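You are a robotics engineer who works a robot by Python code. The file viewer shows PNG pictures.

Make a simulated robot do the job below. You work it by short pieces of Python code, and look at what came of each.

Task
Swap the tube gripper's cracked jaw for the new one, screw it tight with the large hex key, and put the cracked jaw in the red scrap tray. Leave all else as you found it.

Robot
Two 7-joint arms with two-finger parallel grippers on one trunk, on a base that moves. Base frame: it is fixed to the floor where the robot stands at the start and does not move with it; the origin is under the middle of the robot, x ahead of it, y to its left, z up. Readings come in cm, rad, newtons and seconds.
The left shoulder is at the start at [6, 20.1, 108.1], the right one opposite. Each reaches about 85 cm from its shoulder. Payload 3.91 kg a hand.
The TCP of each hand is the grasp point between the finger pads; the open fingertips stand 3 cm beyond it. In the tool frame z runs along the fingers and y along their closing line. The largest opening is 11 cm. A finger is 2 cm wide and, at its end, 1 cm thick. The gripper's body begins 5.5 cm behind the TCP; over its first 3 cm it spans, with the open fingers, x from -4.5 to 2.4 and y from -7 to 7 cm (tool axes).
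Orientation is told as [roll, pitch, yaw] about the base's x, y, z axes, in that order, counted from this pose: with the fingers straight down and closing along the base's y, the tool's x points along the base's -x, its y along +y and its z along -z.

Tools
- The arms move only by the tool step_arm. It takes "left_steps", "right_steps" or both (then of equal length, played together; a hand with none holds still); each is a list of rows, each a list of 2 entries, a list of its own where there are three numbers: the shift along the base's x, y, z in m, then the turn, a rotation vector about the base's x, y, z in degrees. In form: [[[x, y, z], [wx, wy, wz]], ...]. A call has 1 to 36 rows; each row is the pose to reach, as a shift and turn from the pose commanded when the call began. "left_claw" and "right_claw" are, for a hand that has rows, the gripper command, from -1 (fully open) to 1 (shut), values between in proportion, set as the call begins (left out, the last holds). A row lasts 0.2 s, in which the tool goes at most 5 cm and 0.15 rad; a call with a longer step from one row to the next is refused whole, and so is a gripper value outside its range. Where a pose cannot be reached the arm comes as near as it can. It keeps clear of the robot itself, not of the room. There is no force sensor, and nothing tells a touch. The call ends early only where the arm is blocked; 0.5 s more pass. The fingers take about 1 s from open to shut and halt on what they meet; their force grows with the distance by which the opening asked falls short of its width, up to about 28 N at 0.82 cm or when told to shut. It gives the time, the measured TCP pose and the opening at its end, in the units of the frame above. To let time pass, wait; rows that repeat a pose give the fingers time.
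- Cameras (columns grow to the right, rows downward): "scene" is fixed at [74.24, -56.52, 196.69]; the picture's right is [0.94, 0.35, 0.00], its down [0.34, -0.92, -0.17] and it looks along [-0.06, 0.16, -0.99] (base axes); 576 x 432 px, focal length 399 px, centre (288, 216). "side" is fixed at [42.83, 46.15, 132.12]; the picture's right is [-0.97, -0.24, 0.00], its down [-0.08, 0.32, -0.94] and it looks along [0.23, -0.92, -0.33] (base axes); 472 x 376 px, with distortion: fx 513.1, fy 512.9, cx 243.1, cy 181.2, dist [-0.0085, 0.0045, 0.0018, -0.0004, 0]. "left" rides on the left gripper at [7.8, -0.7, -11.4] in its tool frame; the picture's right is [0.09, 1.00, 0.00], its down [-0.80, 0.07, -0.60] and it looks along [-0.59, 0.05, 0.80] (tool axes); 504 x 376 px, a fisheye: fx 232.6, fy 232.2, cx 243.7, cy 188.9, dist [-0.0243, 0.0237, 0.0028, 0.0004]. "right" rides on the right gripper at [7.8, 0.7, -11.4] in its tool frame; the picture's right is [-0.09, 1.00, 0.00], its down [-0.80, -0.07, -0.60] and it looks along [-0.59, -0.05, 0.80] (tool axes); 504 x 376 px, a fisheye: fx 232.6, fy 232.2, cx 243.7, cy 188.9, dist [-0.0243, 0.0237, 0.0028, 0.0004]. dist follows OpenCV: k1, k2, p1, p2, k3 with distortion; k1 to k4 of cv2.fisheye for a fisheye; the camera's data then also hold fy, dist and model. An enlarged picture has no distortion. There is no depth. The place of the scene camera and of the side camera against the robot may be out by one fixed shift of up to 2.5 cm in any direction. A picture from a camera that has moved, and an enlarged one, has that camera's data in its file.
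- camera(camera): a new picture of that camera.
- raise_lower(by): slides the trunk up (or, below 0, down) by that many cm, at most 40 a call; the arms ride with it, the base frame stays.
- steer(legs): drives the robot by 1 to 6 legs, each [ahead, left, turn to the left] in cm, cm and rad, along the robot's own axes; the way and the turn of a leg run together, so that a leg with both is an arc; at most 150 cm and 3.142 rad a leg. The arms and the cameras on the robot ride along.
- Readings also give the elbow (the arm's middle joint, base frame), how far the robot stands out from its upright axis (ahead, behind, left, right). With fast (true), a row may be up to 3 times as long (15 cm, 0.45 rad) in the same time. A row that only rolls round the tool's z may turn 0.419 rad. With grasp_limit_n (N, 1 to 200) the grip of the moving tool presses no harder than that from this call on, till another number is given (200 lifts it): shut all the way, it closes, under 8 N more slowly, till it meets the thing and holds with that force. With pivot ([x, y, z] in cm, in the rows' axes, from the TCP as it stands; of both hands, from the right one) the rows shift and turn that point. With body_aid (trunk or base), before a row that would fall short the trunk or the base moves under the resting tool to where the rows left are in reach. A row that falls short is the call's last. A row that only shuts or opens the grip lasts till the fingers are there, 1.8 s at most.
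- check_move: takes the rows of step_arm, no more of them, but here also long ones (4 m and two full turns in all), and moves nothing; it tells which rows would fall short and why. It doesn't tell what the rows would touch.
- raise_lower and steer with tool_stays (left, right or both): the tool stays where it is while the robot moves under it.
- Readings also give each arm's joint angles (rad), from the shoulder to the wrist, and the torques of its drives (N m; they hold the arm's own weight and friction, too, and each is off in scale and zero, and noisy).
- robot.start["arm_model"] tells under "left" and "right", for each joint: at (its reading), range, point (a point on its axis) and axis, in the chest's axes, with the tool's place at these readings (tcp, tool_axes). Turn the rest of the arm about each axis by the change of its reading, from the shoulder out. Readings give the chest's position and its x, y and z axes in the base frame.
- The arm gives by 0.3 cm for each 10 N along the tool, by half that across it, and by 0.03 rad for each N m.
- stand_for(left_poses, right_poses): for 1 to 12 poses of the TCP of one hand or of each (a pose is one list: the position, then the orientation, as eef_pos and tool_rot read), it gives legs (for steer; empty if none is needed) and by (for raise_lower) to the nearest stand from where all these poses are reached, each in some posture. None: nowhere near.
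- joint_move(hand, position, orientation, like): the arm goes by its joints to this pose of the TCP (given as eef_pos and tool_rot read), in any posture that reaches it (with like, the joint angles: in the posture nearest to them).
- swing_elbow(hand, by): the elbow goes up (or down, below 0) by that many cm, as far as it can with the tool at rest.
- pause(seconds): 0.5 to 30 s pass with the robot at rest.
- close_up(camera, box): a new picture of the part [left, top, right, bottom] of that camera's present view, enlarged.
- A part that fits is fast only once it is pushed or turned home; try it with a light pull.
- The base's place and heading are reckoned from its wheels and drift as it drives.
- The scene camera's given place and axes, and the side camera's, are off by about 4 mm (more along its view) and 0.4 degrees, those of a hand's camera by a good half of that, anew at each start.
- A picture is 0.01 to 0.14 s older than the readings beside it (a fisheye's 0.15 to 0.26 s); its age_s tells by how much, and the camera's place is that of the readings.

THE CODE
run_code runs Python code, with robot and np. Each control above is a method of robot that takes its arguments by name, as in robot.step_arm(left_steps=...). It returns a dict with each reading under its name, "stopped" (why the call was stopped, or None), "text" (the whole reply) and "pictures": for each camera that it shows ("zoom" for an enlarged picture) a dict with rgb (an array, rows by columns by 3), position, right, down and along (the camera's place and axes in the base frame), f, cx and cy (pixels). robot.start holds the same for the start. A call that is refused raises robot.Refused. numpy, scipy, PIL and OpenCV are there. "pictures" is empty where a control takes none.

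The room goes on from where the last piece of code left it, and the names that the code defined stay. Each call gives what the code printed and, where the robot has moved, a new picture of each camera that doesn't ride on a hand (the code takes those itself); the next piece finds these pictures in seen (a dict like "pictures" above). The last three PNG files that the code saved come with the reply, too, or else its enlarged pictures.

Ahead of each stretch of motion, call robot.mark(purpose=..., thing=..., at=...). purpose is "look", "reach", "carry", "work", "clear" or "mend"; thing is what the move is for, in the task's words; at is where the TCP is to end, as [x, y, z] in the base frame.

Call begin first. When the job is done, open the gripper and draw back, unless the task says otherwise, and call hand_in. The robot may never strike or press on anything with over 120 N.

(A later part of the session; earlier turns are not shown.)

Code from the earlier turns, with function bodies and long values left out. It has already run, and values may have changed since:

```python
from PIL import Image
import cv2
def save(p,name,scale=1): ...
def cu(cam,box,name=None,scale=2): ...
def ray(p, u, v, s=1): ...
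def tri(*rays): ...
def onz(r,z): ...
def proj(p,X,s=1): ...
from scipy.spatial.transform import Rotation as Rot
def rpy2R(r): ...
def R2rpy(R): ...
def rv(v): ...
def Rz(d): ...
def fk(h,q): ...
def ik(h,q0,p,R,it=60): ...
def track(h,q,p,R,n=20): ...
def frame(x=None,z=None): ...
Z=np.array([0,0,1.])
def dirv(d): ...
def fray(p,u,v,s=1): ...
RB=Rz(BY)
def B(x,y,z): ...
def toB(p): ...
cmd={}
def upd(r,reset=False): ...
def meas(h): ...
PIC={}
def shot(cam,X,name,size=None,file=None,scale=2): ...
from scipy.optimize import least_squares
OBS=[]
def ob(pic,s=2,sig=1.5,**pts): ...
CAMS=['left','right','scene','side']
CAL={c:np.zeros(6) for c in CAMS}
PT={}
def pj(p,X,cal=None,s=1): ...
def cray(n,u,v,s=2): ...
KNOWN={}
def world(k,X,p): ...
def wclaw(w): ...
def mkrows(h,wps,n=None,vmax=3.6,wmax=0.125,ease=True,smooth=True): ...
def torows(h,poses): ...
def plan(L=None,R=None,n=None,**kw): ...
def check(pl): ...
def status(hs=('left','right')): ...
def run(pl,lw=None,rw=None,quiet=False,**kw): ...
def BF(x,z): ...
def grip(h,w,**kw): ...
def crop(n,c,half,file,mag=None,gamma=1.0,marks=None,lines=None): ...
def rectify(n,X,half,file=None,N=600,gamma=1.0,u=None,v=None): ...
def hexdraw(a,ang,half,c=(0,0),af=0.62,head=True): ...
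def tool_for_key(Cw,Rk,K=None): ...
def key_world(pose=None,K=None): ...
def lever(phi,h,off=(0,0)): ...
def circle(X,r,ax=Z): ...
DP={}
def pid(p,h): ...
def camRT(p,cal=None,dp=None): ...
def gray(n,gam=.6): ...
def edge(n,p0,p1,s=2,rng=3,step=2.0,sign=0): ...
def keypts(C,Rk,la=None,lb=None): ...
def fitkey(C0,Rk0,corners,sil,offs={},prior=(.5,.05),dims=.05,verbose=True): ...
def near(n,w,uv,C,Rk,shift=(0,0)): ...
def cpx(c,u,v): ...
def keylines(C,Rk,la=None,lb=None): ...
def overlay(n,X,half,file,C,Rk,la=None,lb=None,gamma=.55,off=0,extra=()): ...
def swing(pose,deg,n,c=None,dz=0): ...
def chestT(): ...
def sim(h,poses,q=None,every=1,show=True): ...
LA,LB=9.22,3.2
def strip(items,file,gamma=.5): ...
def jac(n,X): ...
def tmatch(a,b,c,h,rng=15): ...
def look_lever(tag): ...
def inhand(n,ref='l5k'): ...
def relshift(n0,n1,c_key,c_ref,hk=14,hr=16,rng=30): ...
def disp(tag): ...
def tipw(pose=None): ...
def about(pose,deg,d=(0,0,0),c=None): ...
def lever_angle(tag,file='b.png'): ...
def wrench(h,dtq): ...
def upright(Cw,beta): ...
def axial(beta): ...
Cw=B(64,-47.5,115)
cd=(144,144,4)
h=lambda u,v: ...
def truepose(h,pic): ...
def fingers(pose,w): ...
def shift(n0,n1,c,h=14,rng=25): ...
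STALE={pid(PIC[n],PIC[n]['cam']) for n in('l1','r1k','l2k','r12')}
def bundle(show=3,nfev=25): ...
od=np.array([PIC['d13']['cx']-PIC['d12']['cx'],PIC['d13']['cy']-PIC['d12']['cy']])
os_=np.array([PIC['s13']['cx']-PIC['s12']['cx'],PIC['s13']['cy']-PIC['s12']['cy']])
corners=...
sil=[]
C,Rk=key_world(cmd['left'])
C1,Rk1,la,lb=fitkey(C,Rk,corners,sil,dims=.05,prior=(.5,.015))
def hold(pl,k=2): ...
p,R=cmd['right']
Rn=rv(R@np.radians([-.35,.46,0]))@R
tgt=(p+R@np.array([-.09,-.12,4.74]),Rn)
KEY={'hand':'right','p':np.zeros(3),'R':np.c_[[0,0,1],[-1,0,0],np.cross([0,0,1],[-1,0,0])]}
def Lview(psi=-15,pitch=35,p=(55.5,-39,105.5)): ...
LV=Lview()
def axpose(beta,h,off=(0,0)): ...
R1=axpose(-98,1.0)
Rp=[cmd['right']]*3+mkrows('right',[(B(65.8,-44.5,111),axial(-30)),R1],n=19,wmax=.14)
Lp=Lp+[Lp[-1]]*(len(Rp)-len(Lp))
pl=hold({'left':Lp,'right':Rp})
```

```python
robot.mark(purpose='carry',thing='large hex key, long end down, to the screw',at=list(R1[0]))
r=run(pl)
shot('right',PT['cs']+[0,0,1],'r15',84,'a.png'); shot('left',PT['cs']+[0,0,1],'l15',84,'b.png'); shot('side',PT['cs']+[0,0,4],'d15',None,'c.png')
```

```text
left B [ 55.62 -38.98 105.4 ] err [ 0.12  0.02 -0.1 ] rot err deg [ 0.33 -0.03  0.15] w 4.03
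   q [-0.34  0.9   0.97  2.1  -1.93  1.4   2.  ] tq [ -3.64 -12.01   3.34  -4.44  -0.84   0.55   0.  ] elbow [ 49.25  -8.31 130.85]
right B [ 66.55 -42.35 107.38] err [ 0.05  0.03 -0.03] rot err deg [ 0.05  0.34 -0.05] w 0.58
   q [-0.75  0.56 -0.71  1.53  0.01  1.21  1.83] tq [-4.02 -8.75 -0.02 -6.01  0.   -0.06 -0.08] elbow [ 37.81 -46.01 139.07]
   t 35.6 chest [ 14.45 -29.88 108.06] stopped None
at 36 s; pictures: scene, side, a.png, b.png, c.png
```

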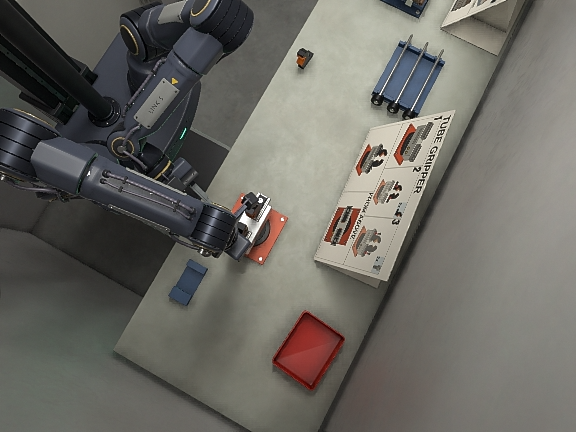

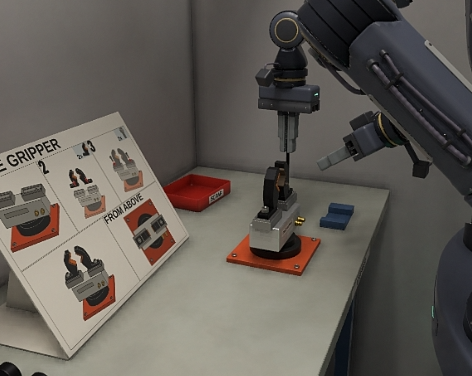

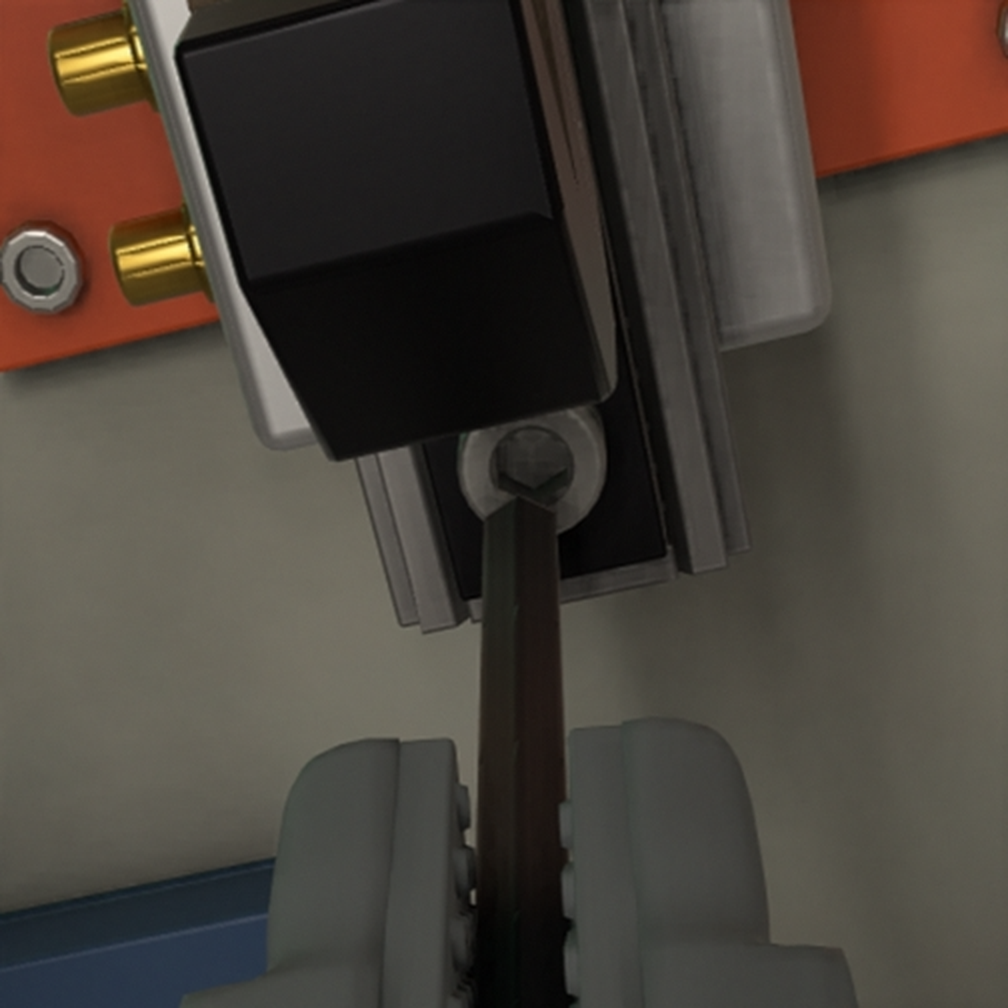

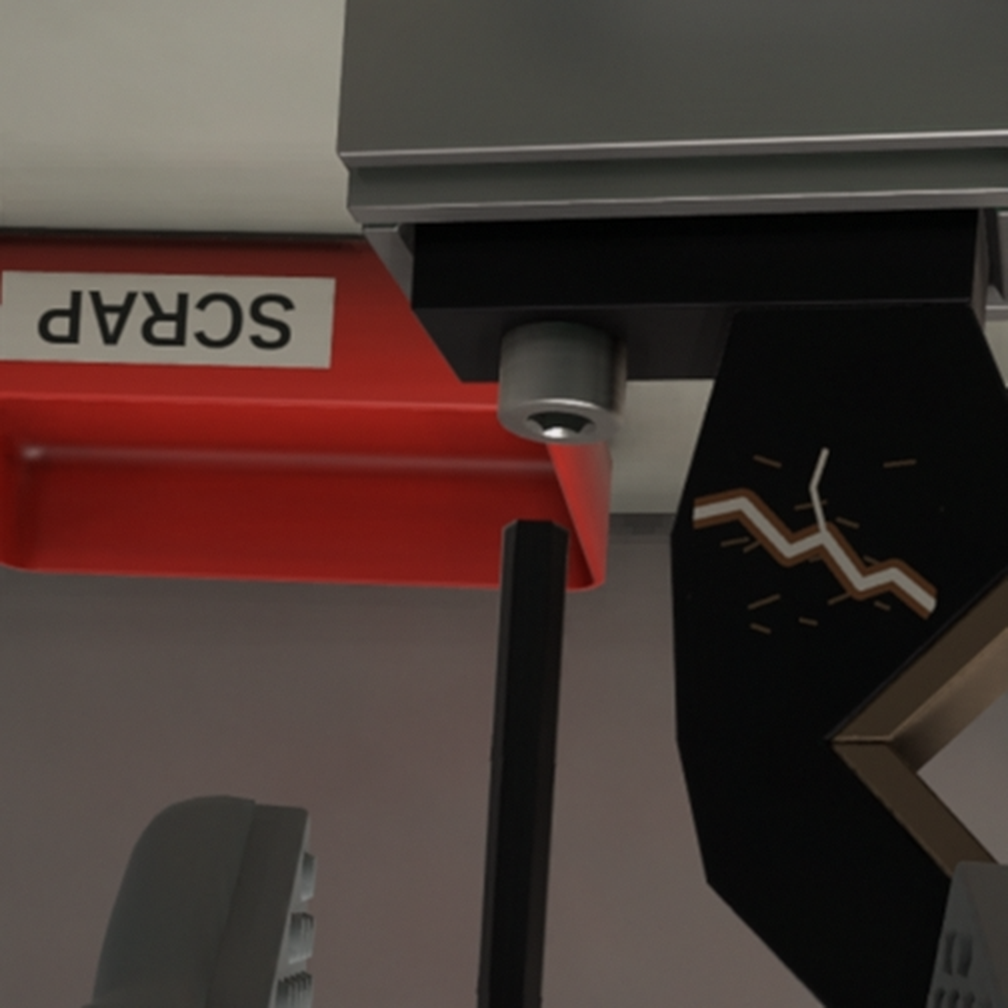

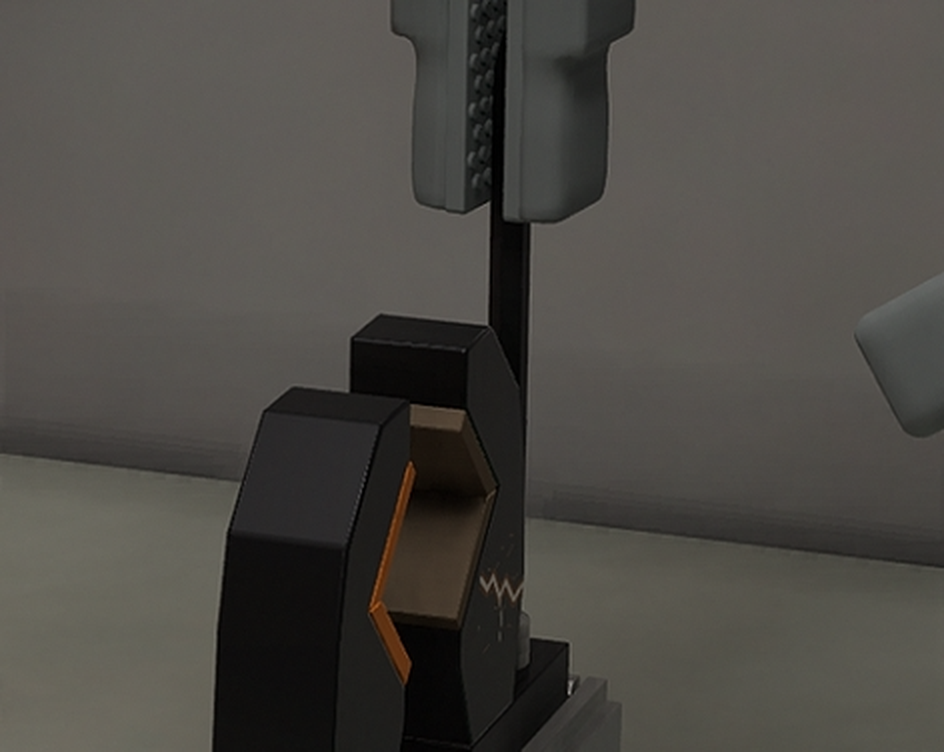

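```python
cl=crop('l15',(275,240),50,'a.png',gamma=.6); cr=crop('r15',(263,243),45,'b.png',gamma=.5); print(cl,cr)
```

```text
(225, 190, 9) (218, 198, 10)
at 36 s; pictures: a.png, b.png
```

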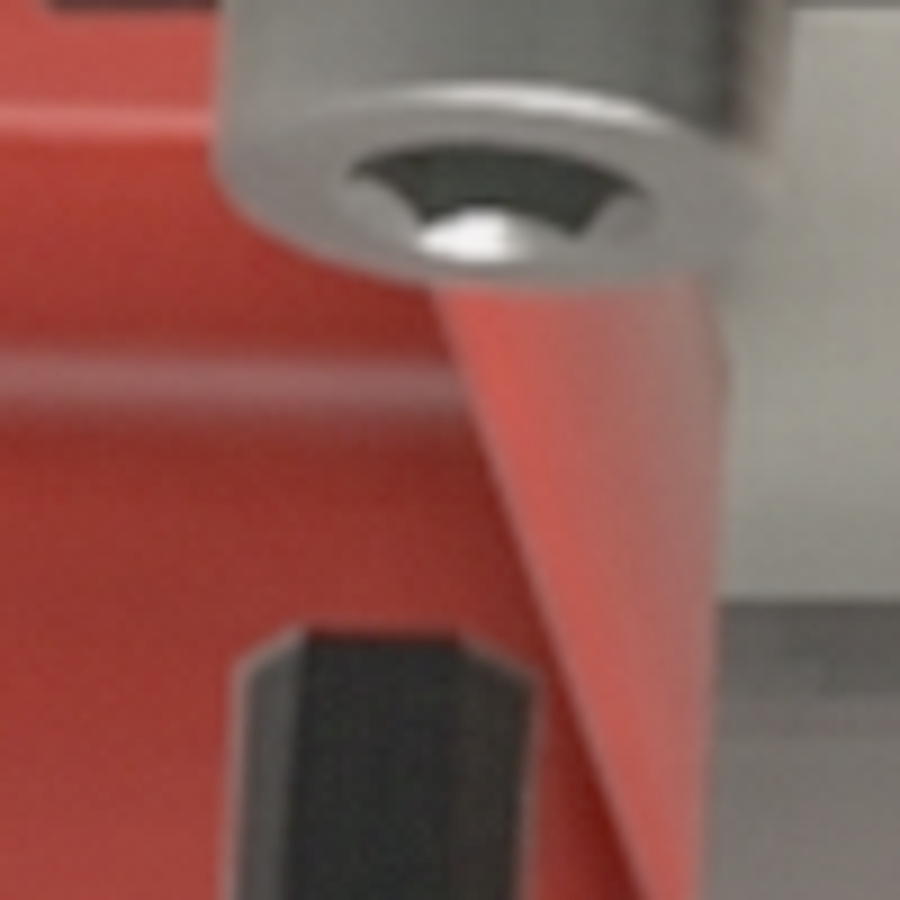

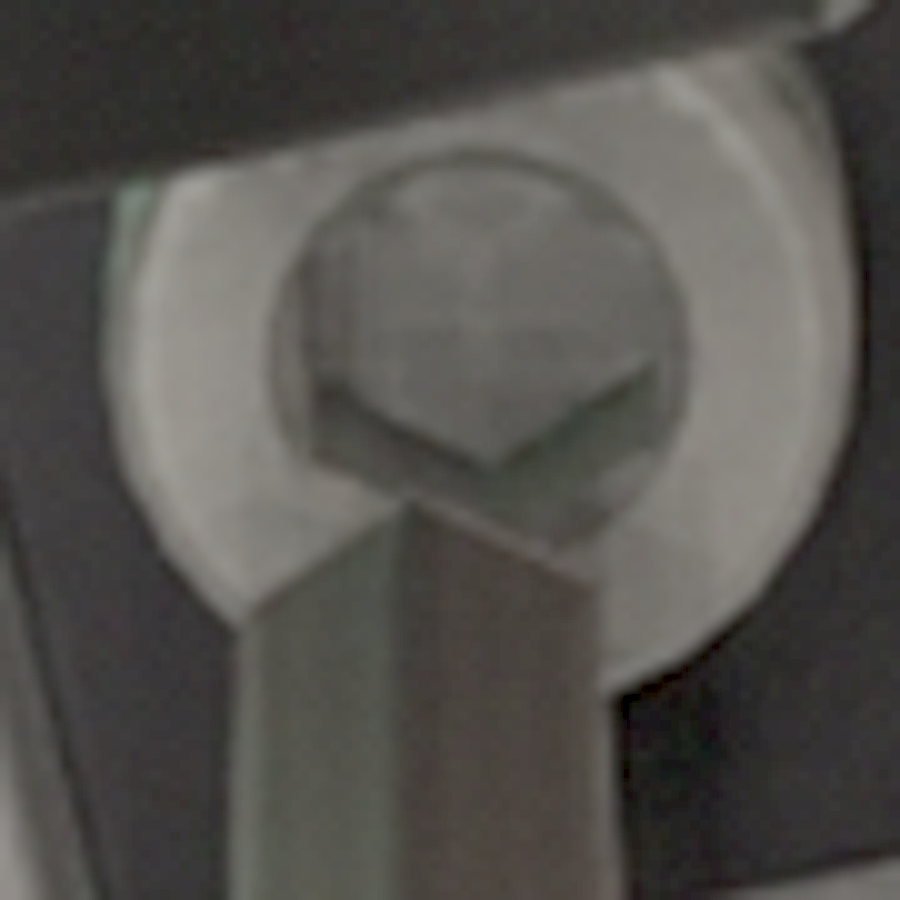

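```python
ob('l15',s=1,sig=.5,cs=cpx(cl,495,197)); ob('r15',s=1,sig=.5,cs=cpx(cr,480,357))
ob('r15',pA=(41,268),cji=(180,55),cjo=(248,284),cjO=(549,212))
KNOWN['R_e']=(np.array([1,-.34,3]),(.04,.04,.05)); KNOWN['R_f']=(np.array([1,.34,3]),(.04,.04,.05))
ob('r15',sig=2.5,R_e=(454,739),R_f=(570,730))
KNOWN['L_g']=(np.array([1,-2.06,3]),(.04,.04,.05)); ob('l15',sig=2.5,L_g=(307,810))
KNOWN['R_tip']=(np.array([0,0,LA]),(.3,.3,.1))
ob('l15',s=1,sig=.5,R_tip=cpx(cl,386,674)); ob('r15',s=1,sig=.7,R_tip=cpx(cr,430,704))
bundle()
print('cs',toB(PT['cs']),'tip in tool',PT['R_tip'])
def reloff(pairs):
    """pairs: (pic, socket px, tip px) -> tip minus socket, bench axes"""
    def res(x):
        return np.concatenate([(pj(PIC[n],PT['cs']+RB@x)-pj(PIC[n],PT['cs']))-(t-s) for n,s,t in pairs])
    s=least_squares(res,np.zeros(3)); return s.x,s.fun
print(reloff([('l15',cpx(cl,495,197),cpx(cl,386,674)),('r15',cpx(cr,480,357),cpx(cr,430,704))]))
p,R=truepose('right',PIC['r15']); print(toB(p-cmd['right'][0]),np.degrees(toB(Rot.from_matrix(R@cmd['right'][1].T).as_rotvec())))
```

```text
left [-0.4   0.01  0.13] [-0.03 -0.04  0.07]
right [-0.18 -0.12  0.17] [-0.15 -0.03 -0.06]
scene [ 1.31  0.94 -0.16] [-0.31  0.06 -0.03]
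side [ 1.74  0.95 -0.06] [ 0.13 -0.11  0.11]
rms 0.8024111137418303
  worst ('l1', 'cji') 2.5
  worst ('r13', 'cs') 2.1
  worst ('l1k', 'h4') 2.1
cs [ 66.57 -42.28  97.06] tip in tool [-0.02 -0.03  9.23]
(array([-0.13, -0.16,  1.12]), array([-0.61,  0.19, -0.05, -0.51]))
[ 0.04 -0.04  0.01] [-0.06  0.4  -0.02]
at 36 s; pictures: none, as the robot has not moved
```

```python
XY=cmd['right'][0]+B(.13,.16,0); XY[2]=0
Z0=cmd['right'][0][2]-1.12     # commanded TCP height at which the tip is level with the head's top
def ax(beta,h,off=(0,0)): return XY+B(off[0],off[1],Z0+h),axial(beta)
robot.mark(purpose='work',thing='large hex key into the screw head',at=list(ax(-98,-.45)[0]))
r=run({'right':[ax(-98,.7),ax(-98,.3),ax(-98,.1),ax(-98,-.1),ax(-97,-.3),ax(-98,-.45),ax(-98,-.45)]})
def watch(tag,file='a.png',z=0.5):
    shot('left',PT['cs']+[0,0,1],'l'+tag,84); shot('right',PT['cs']+[0,0,1],'r'+tag,84)
    a=crop('l'+tag,pj(PIC['l'+tag],PT['cs']+[0,0,z-.5]),75,'/tmp/1.png',mag=5,gamma=.6); b=crop('r'+tag,pj(PIC['r'+tag],PT['cs']+[0,0,z]),75,'/tmp/2.png',mag=5,gamma=.5)
    W=Image.new('RGB',(1500,750)); W.paste(Image.open('/tmp/1.png').rotate(180),(0,0)); W.paste(Image.open('/tmp/2.png'),(750,0)); W.save(file); return a,b
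print(watch('16'))
```

```text
right B [ 66.56 -42.18 105.85] err [-0.07  0.04  0.01] rot err deg [ 0.18  0.03 -0.05] w 0.58
   q [-0.74  0.58 -0.7   1.56  0.02  1.15  1.82] tq [-4.67 -9.09 -0.05 -6.    0.15 -0.06  0.01] elbow [ 38.   -45.69 138.8 ]
   t 37.1 chest [ 14.45 -29.88 108.06] stopped None
((202, 145, 5), (189, 182, 5))
at 37 s; pictures: scene, side, 1.png, 2.png, a.png
```

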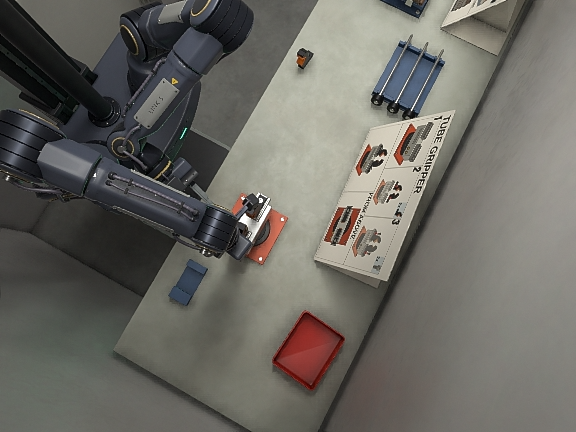

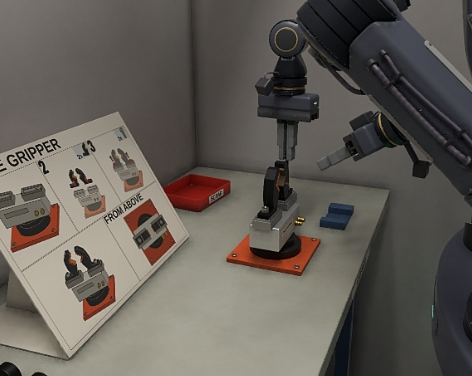

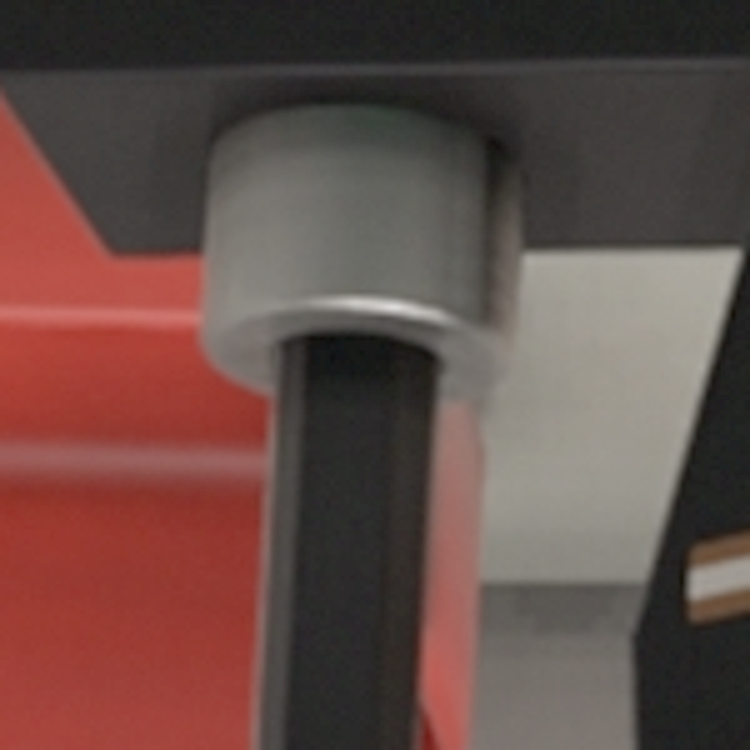

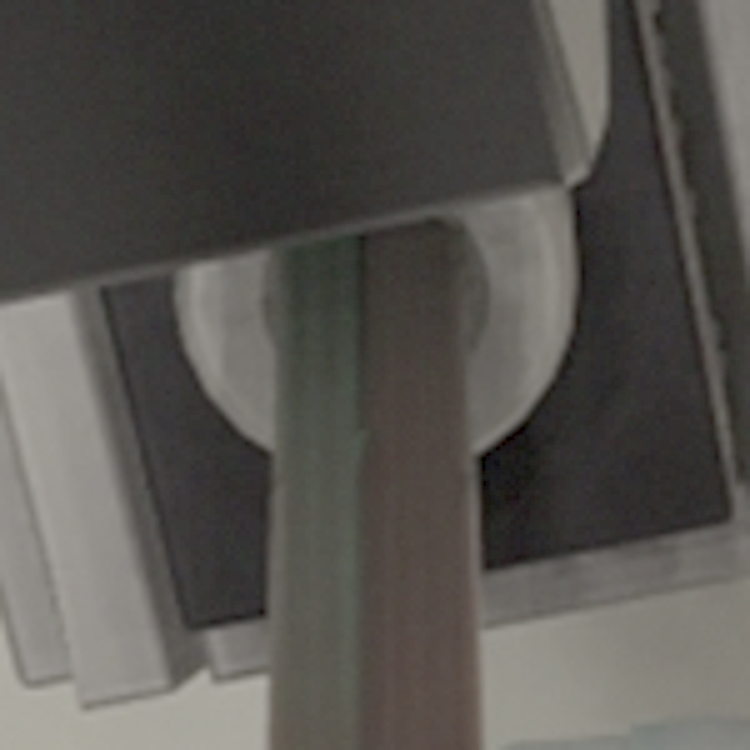

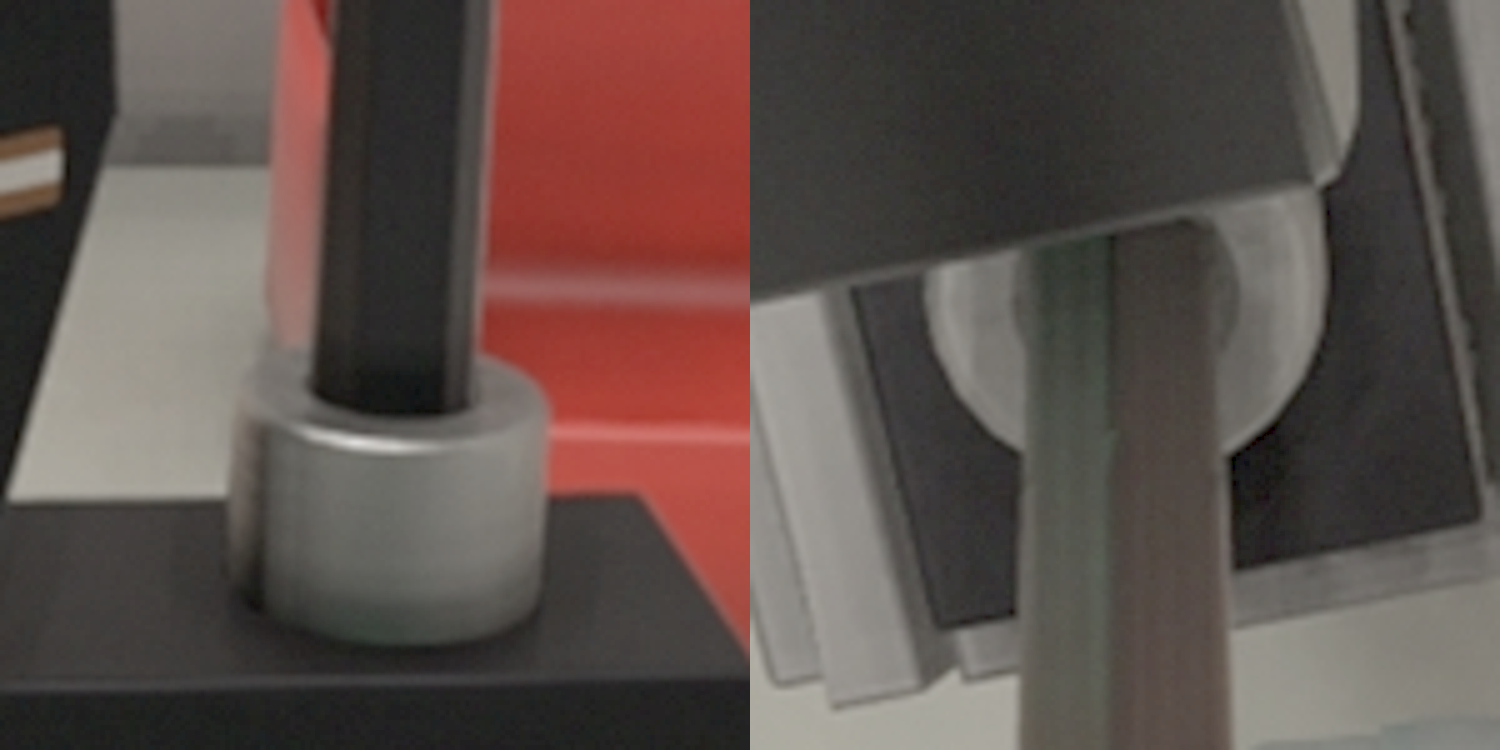

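```python
def watch(tag,file='a.png',z=0.5):
    shot('left',PT['cs']+[0,0,1],'l'+tag,84); shot('right',PT['cs']+[0,0,1],'r'+tag,84)
    out=[];ims=[]
    for n,zz,g in(('l'+tag,z-.3,.6),('r'+tag,z,.5)):
        c=pj(PIC[n],PT['cs']+[0,0,zz]); x0,y0=int(c[0]-75),int(c[1]-75)
        a=np.asarray(Image.fromarray(PIC[n]['rgb']).crop((x0,y0,x0+150,y0+150)).resize((750,750),Image.BICUBIC))
        ims.append((255*(a/255.)**g).astype(np.uint8)); out.append((x0,y0,5))
    Image.fromarray(np.hstack([ims[0][::-1,::-1],ims[1]])).save(file); return out
def rolls(b0,b1,h,step=21,off=(0,0)):
    n=int(np.ceil(abs(b1-b0)/step+1)); w=np.ones(n)
    if n>=3: w[0]=w[-1]=.5
    return [ax(b0+(b1-b0)*t,h,off) for t in np.cumsum(w)/w.sum()]
def rise(tag,ref='16'):
    a=gray('l'+ref).astype(np.float32); b=gray('l'+tag).astype(np.float32)
    o=np.array([PIC['l'+tag]['cx']-PIC['l'+ref]['cx'],PIC['l'+tag]['cy']-PIC['l'+ref]['cy']])
    s0=tmatch(a,b,(190,112),20,12)          # corner of the slide
    x,y=278,197; T=a[y-14:y+13,x-28:x+28]; ox,oy=np.round(s0[0]).astype(int)
    S=b[y+oy-14-10:y+oy+13+70,x+ox-28-8:x+ox+28+8]; m=cv2.matchTemplate(S,T,cv2.TM_CCOEFF_NORMED); _,v,_,(i,j)=cv2.minMaxLoc(m)
    dy=(m[j-1,i]-m[j+1,i])/(2*(m[j-1,i]-2*m[j,i]+m[j+1,i])) if 0<j<m.shape[0]-1 else 0
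    d=np.array([i-8+ox,j-10+dy+oy])-s0[0]; J=jac('l'+ref,PT['cs'])
    print('head rise cm',round(d[1]/J[1,2],3),'side px',round(d[0],1),'match',round(v,2),round(s0[1],2)); return d[1]/J[1,2]
robot.mark(purpose='work',thing='unscrew the cracked jaw\'s screw with the large hex key',at=list(ax(0,-.45)[0]))
r=run({'right':rolls(-98,-8,-.45)})
watch('17'); rise('17')
```

```text
right B [ 66.61 -42.19 105.88] err [-0.02  0.03  0.04] rot err deg [-0.14  0.66  0.3 ] w 0.58
   q [-0.49  0.52 -0.33  1.55 -0.2   1.19  0.42] tq [ -4.77 -11.04   1.78  -6.95   0.04  -0.77  -0.14] elbow [ 39.01 -50.14 138.31]
   t 38.8 chest [ 14.44 -29.89 108.06] stopped None
head rise cm 0.024 side px -0.6 match 0.97 0.98
at 39 s; pictures: scene, side, a.png
```

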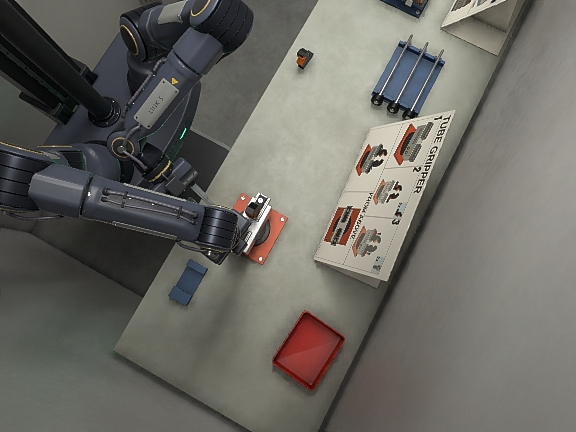

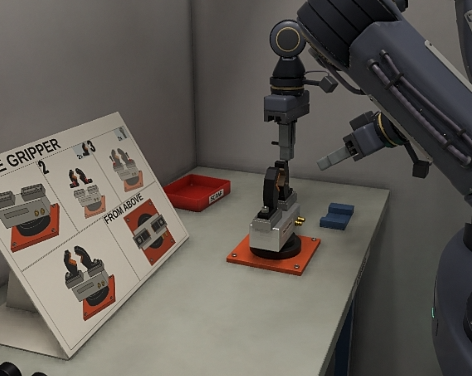

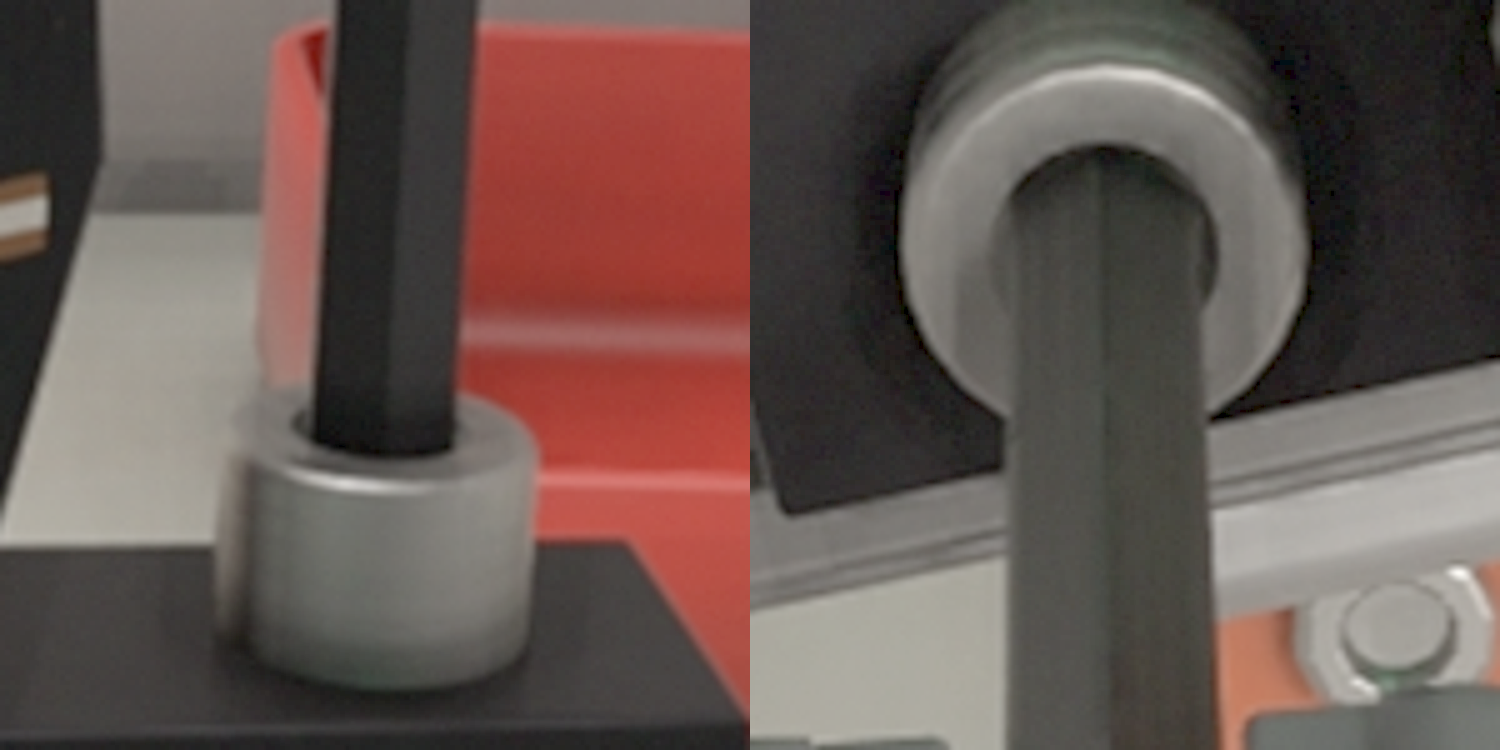

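```python
r=run({'right':rolls(-8,176,-.45)})
watch('18'); rise('18')
```

```text
right B [ 66.69 -42.21 106.02] err [0.06 0.01 0.18] rot err deg [-0.2   0.47  0.22] w 0.58
   q [-0.05  0.51  0.3   1.55 -0.5   1.26 -2.55] tq [ -4.84 -10.94   3.71  -5.45   0.43  -0.65  -0.07] elbow [ 40.76 -57.03 136.08]
   t 41.2 chest [ 14.43 -29.91 108.03] stopped None
head rise cm 0.087 side px -0.9 match 0.97 1.0
at 41 s; pictures: scene, side, a.png
```

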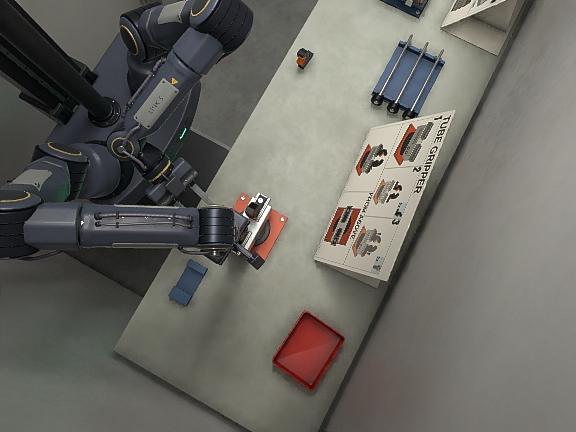

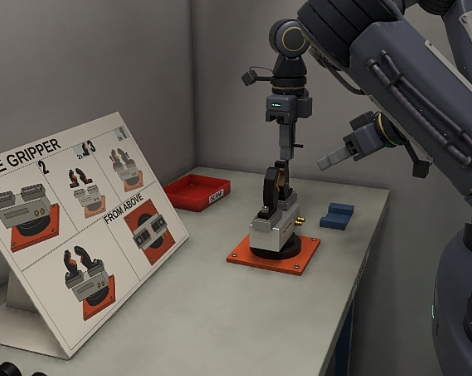

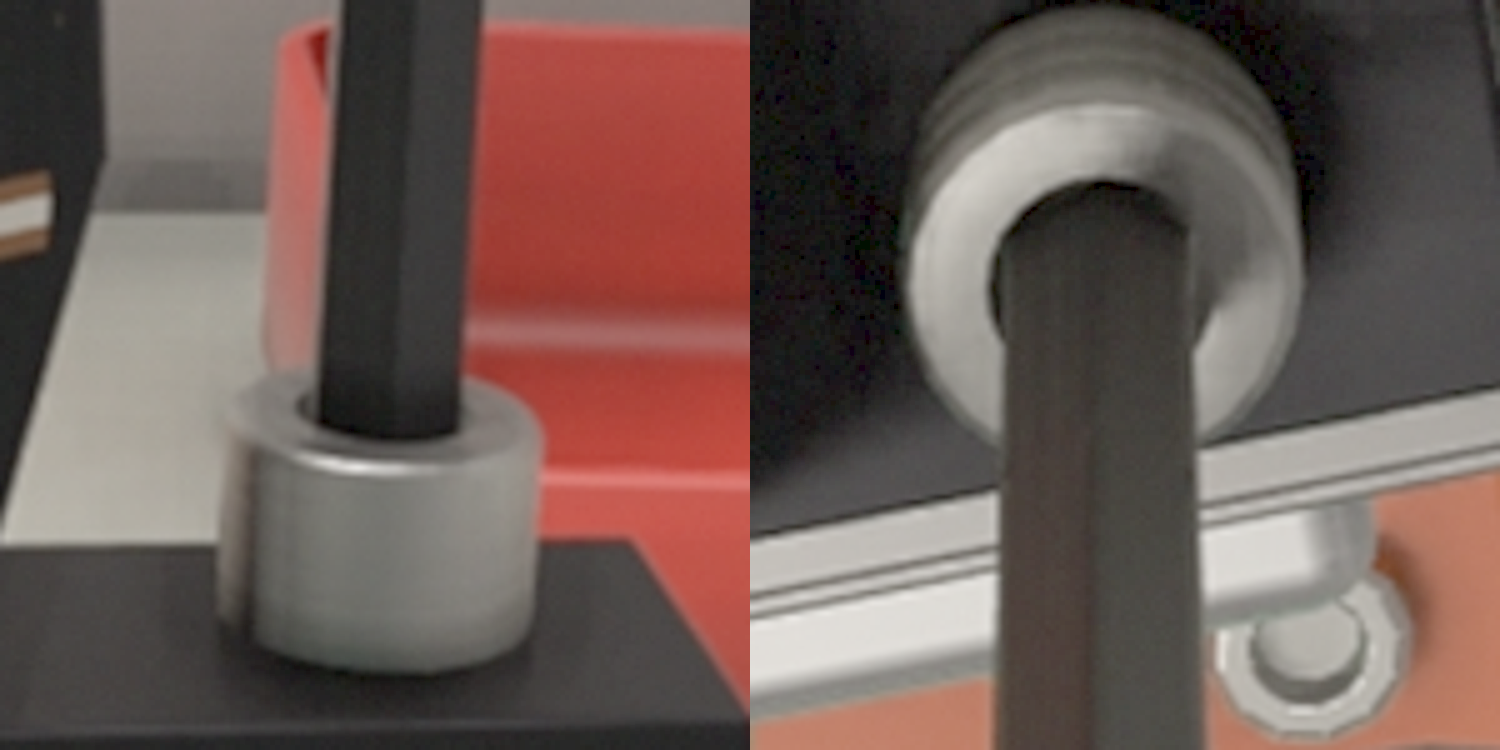

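```python
HEAD=0.095
rows=rolls(176,200,-.45)+[ax(198,-.15),ax(197,.25),ax(197,.45)]+rolls(197,-163,.45,step=23)
print(len(rows)); r=check({'right':rows})
```

```text
23
every row is in reach
at 41 s; pictures: scene, side
```

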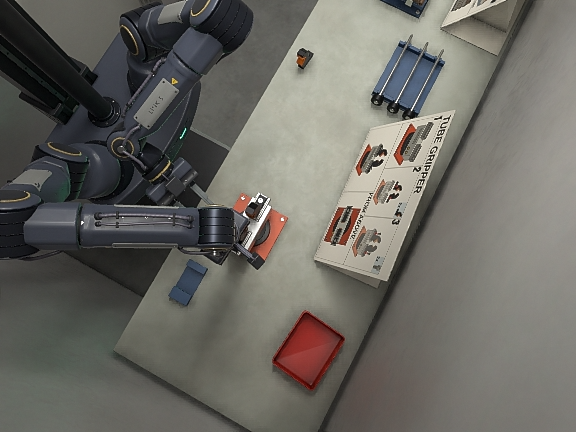

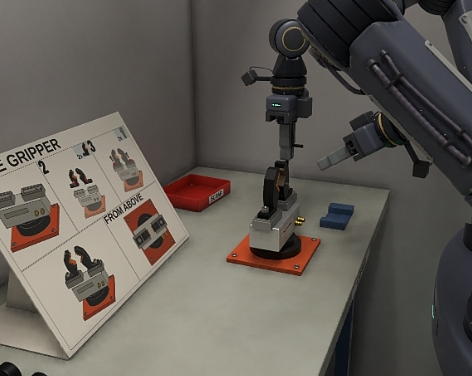

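```python
def torows(h,poses):
    rows=[]; prev=np.zeros(3)
    for p,R in poses:
        w=Rot.from_matrix(R@cmd[h][1].T).as_rotvec(); m=np.linalg.norm(w)
        axv=w/m if m>1e-7 else (prev/np.linalg.norm(prev) if np.linalg.norm(prev)>1e-6 else Z)
        w=min([axv*(m+2*np.pi*k) for k in(-2,-1,0,1)],key=lambda c:np.linalg.norm(c-prev)); prev=w
        rows.append([[float(x) for x in (p-cmd[h][0])/100],[float(x) for x in np.degrees(w)]])
    return rows
rows=rolls(176,200,-.45)+[ax(198,-.15),ax(197,.3),ax(197,.55)]+rolls(197,-163,.55,step=23)+[ax(-163,.55)]*2
r=run({'right':rows})
print(watch('19')); rise('19')
```

```text
right B [ 66.79 -42.17 106.74] err [ 0.16  0.05 -0.1 ] rot err deg [-0.05  0.16 -0.03] w 0.58
   q [-0.89  0.67 -0.96  1.54  0.19  1.2   2.82] tq [-4.43 -8.34 -0.96 -5.85  0.04 -0.03 -0.1 ] elbow [ 37.41 -41.28 138.72]
   t 46.8 chest [ 14.46 -29.87 108.05] stopped None
[(201, 155, 5), (187, 183, 5)]
head rise cm 0.099 side px -0.6 match 0.94 0.99
at 47 s; pictures: scene, side, a.png
```

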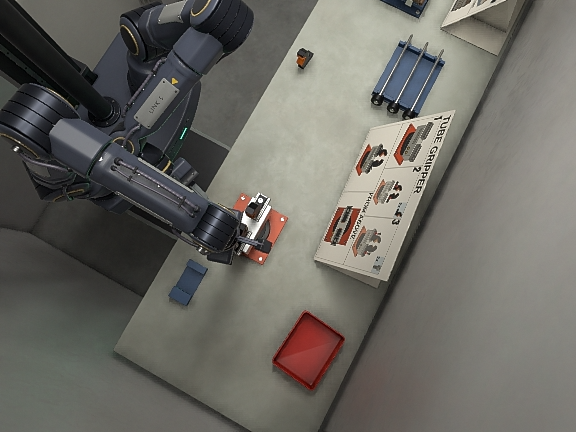

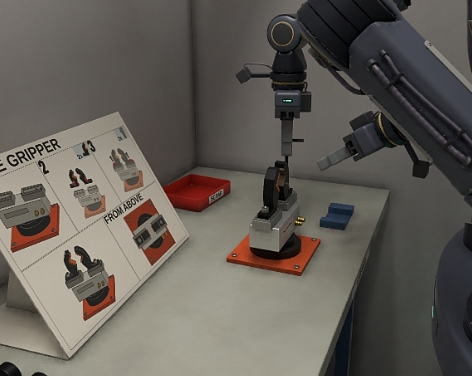

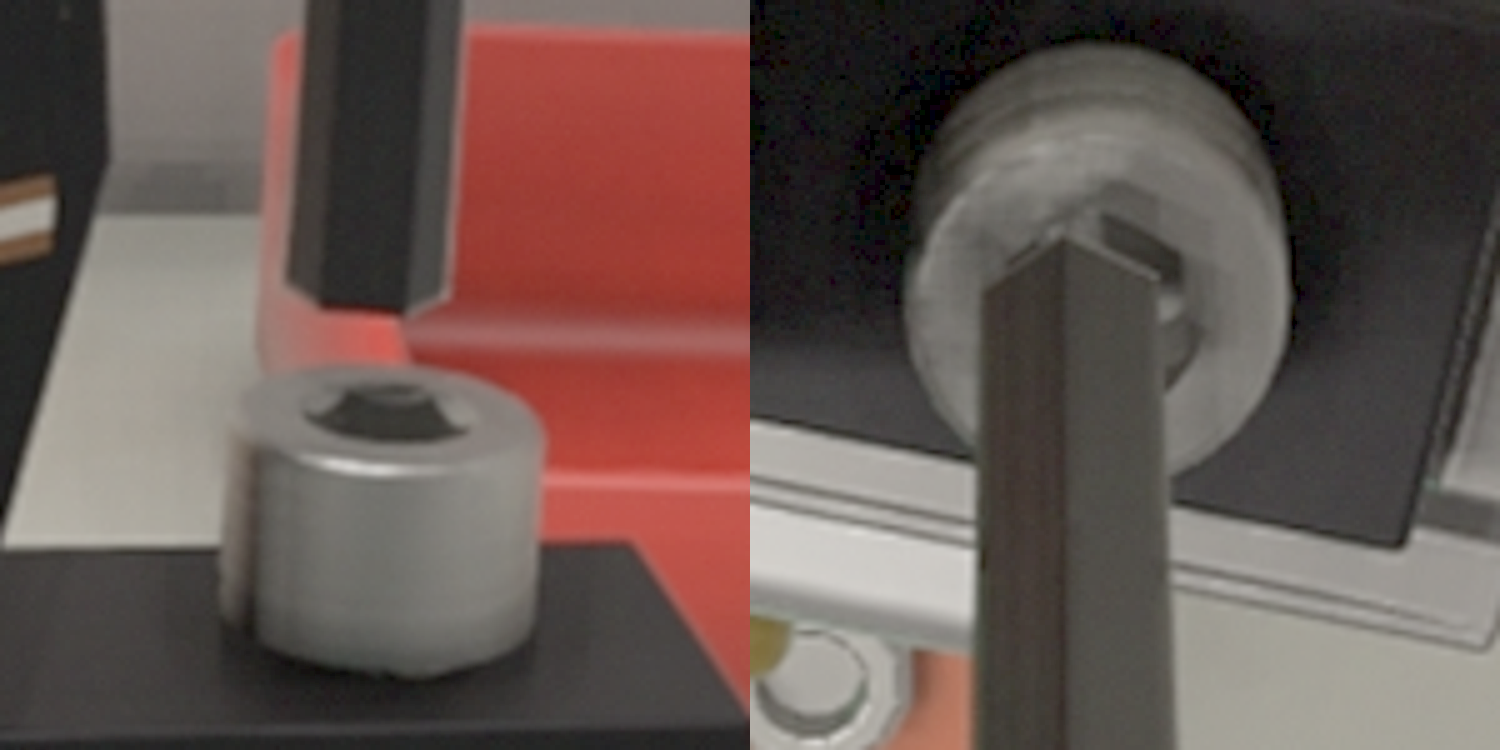

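```python
def wpx(c,side,u,v):
    return np.array([c[0][0]+(750-u)/5,c[0][1]+(750-v)/5]) if side=='l' else np.array([c[1][0]+(u-750)/5,c[1][1]+v/5])
def off_from(tag,c,ls,lt,rs,rt):
    x,f=reloff([('l'+tag,wpx(c,'l',*ls),wpx(c,'l',*lt)),('r'+tag,wpx(c,'r',*rs),wpx(c,'r',*rt))]); print('tip - socket',x,'res',f)
    P=PIC['r'+tag]; q=wpx(c,'r',*rt); print('tip ray',((q-[P['cx'],P['cy']])/P['f']*22).round(3)); return x
P=PIC['r15']; print('ref tip ray',((cpx(cr,430,704)-[P['cx'],P['cy']])/P['f']*22).round(3))
c=[(201,155,5),(187,183,5)]
x=off_from('19',c,(389,413),(369,293),(1098,303),(1077,335))
```

```text
ref tip ray [ 0.15 -6.19]
tip - socket [0.05 0.1  0.47] res [-0.47  0.04 -0.35 -0.15]
tip ray [ 0.15 -6.33]
at 47 s; pictures: none, as the robot has not moved
```

```python
def toolpt(n,uv,z,h='right'):
    P=PIC[n]; Rc,t=camRT(P); p,R=truepose(h,P); o,d=cray(n,*uv,1); o=R.T@(o-p); d=R.T@d; return o+d*(z-o[2])/d[2]
def cropinfo(tag,z=.5):
    out=[]
    for n,zz in(('l'+tag,z-.3),('r'+tag,z)):
        c=pj(PIC[n],PT['cs']+[0,0,zz]); out.append((int(c[0]-75),int(c[1]-75),5))
    return out
print('15 tip',toolpt('r15',cpx(cr,430,704),LA))
print('16',toolpt('r16',np.array([189+376/5,182+290/5]),LA-.43))
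print('17',toolpt('r17',wpx(cropinfo('17'),'r',1105,255),LA-.43))
print('18',toolpt('r18',wpx(cropinfo('18'),'r',1103,290),LA-.40))
print('19 tip',toolpt('r19',wpx(c,'r',1077,335),LA))
for t in('15','16','17','18','19'):
    p,R=PIC['r'+t]['poseR']; print(t,'axis at tip level, by readings',toB(p+R[:,2]*LA),'tilt',toB(R[:,2])*57.3)
shot('side',meas('right')[0]-Z*2,'d19',None,'a.png')
```

```text
15 tip [-0.02 -0.03  9.22]
16 [-0.04  0.05  8.79]
17 [ 0.17 -0.11  8.79]
18 [ 0.11 -0.01  8.82]
19 tip [-0.08 -0.12  9.22]
15 axis at tip level, by readings [ 66.5  -42.34  98.16] tilt [ -0.34   0.05 -57.3 ]
16 axis at tip level, by readings [ 66.55 -42.15  96.63] tilt [ -0.03   0.18 -57.3 ]
17 axis at tip level, by readings [ 66.5  -42.21  96.66] tilt [ -0.66  -0.14 -57.3 ]
18 axis at tip level, by readings [ 66.62 -42.24  96.8 ] tilt [ -0.47  -0.2  -57.3 ]
19 axis at tip level, by readings [ 66.76 -42.17  97.52] tilt [ -0.16  -0.05 -57.3 ]
at 47 s; pictures: a.png
```

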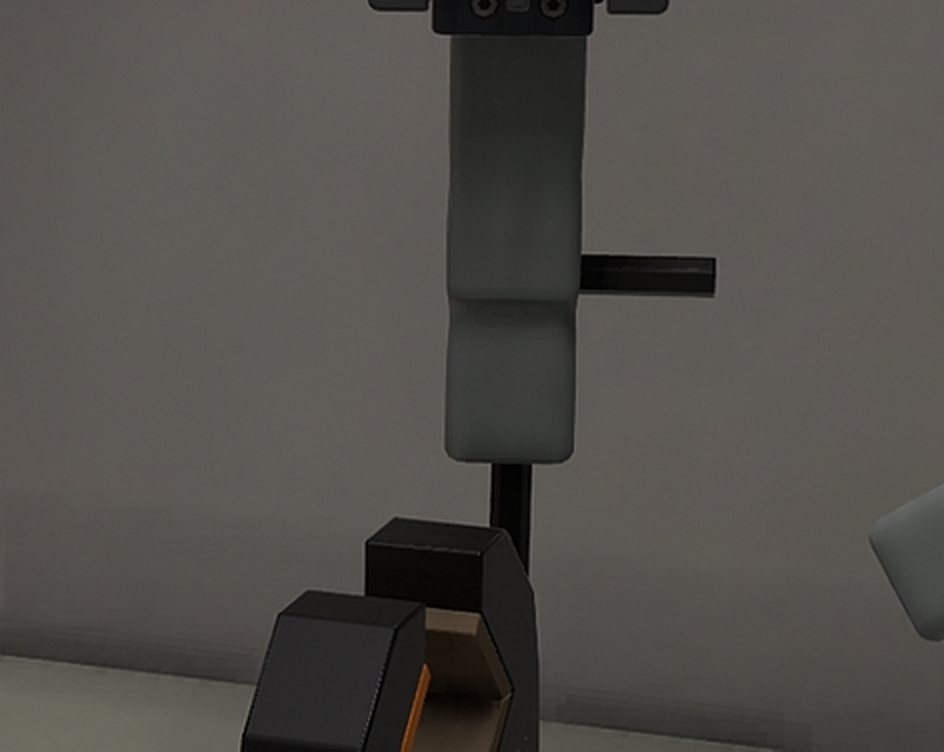

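```python
def camtool(n,h):
    P=PIC[n]; Rc,t=camRT(P); p,R=truepose(h,P); return R.T@Rc,R.T@(t-p)
CT={'right':camtool('r15','right'),'left':camtool('l15','left')}
print(CT)
def toolray(n,uv):
    P=PIC[n]; Rc,t=CT[P['cam']]; d=Rc@np.array([(uv[0]-P['cx'])/P['f'],(uv[1]-P['cy'])/P['f'],1]); return t,d/np.linalg.norm(d)
def toolpt(n,uv,z): return onz(toolray(n,uv),z)
print('15 tip',toolpt('r15',cpx(cr,430,704),LA))
print('16',toolpt('r16',np.array([189+376/5,182+290/5]),LA-.43))
print('17',toolpt('r17',wpx(cropinfo('17'),'r',1105,255),LA-.43))
print('18',toolpt('r18',wpx(cropinfo('18'),'r',1103,290),LA-.40))
print('19 tip',toolpt('r19',wpx(c,'r',1077,335),LA))
for t in('16','17','18','19'): print(t,shift('r15','r'+t,(222,372),12,40),PIC['r'+t]['f'])
for t in('15','16','17','18','19'):
    P=PIC['r'+t]; p,R=P['poseR']; print(R.T@(P['position']-p), R.T@P['along'])
```

```text
{'right': (array([[-0.09, -0.8 , -0.6 ],
       [ 1.  , -0.07, -0.05],
       [-0.  , -0.6 ,  0.8 ]]), array([  7.83,   0.52, -11.35])), 'left': (array([[ 0.09, -0.8 , -0.59],
       [ 1.  ,  0.07,  0.05],
       [-0.  , -0.6 ,  0.8 ]]), array([  7.58,  -1.05, -11.23]))}
15 tip [-0.02 -0.03  9.22]
16 [ 0.03 -0.02  8.79]
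17 [ 0.04 -0.09  8.79]
18 [0.12 0.   8.82]
19 tip [ 0.11 -0.02  9.22]
16 (array([-0.18, -3.43]), 0.98) 1266.5
17 (array([-0.95, -3.5 ]), 0.91) 1270.0
18 (array([-0.82, -3.21]), 0.96) 1264.7
19 (array([-0.39, -0.72]), 0.96) 1252.6
[  7.83   0.7  -11.55] [-0.59 -0.05  0.8 ]
[  7.66   0.74 -11.43] [-0.59 -0.05  0.8 ]
[  7.81   0.67 -11.32] [-0.59 -0.05  0.81]
[  7.65   0.72 -11.35] [-0.59 -0.05  0.81]
[  7.58   0.59 -11.35] [-0.59 -0.05  0.8 ]
at 47 s; pictures: none, as the robot has not moved
```

```python
XY=XY+B(.03,-.04,0)
def insert_rows(beta,top,off,depth=.38):
    off=np.array(off)
    return [ax(beta,top+.25,off),ax(beta,top+.05,off),ax(beta-1.5,top-.12,off),ax(beta+1.5,top-.26,off),ax(beta,top-depth,off*.5)]
HEAD=.10
r=run({'right':insert_rows(-163,HEAD,(-.08,-.06))+[ax(-163,HEAD-.38)]})
watch('20')
```

```text
right B [ 66.66 -42.35 105.93] err [ 0.   -0.1  -0.08] rot err deg [0.1  0.27 0.09] w 0.58
   q [-0.88  0.68 -0.95  1.55  0.2   1.18  2.81] tq [-4.14 -8.99 -1.16 -6.59  0.07 -0.12 -0.03] elbow [ 37.74 -41.18 138.37]
   t 48.2 chest [ 14.45 -29.87 108.04] stopped None
at 48 s; pictures: scene, side, a.png
```

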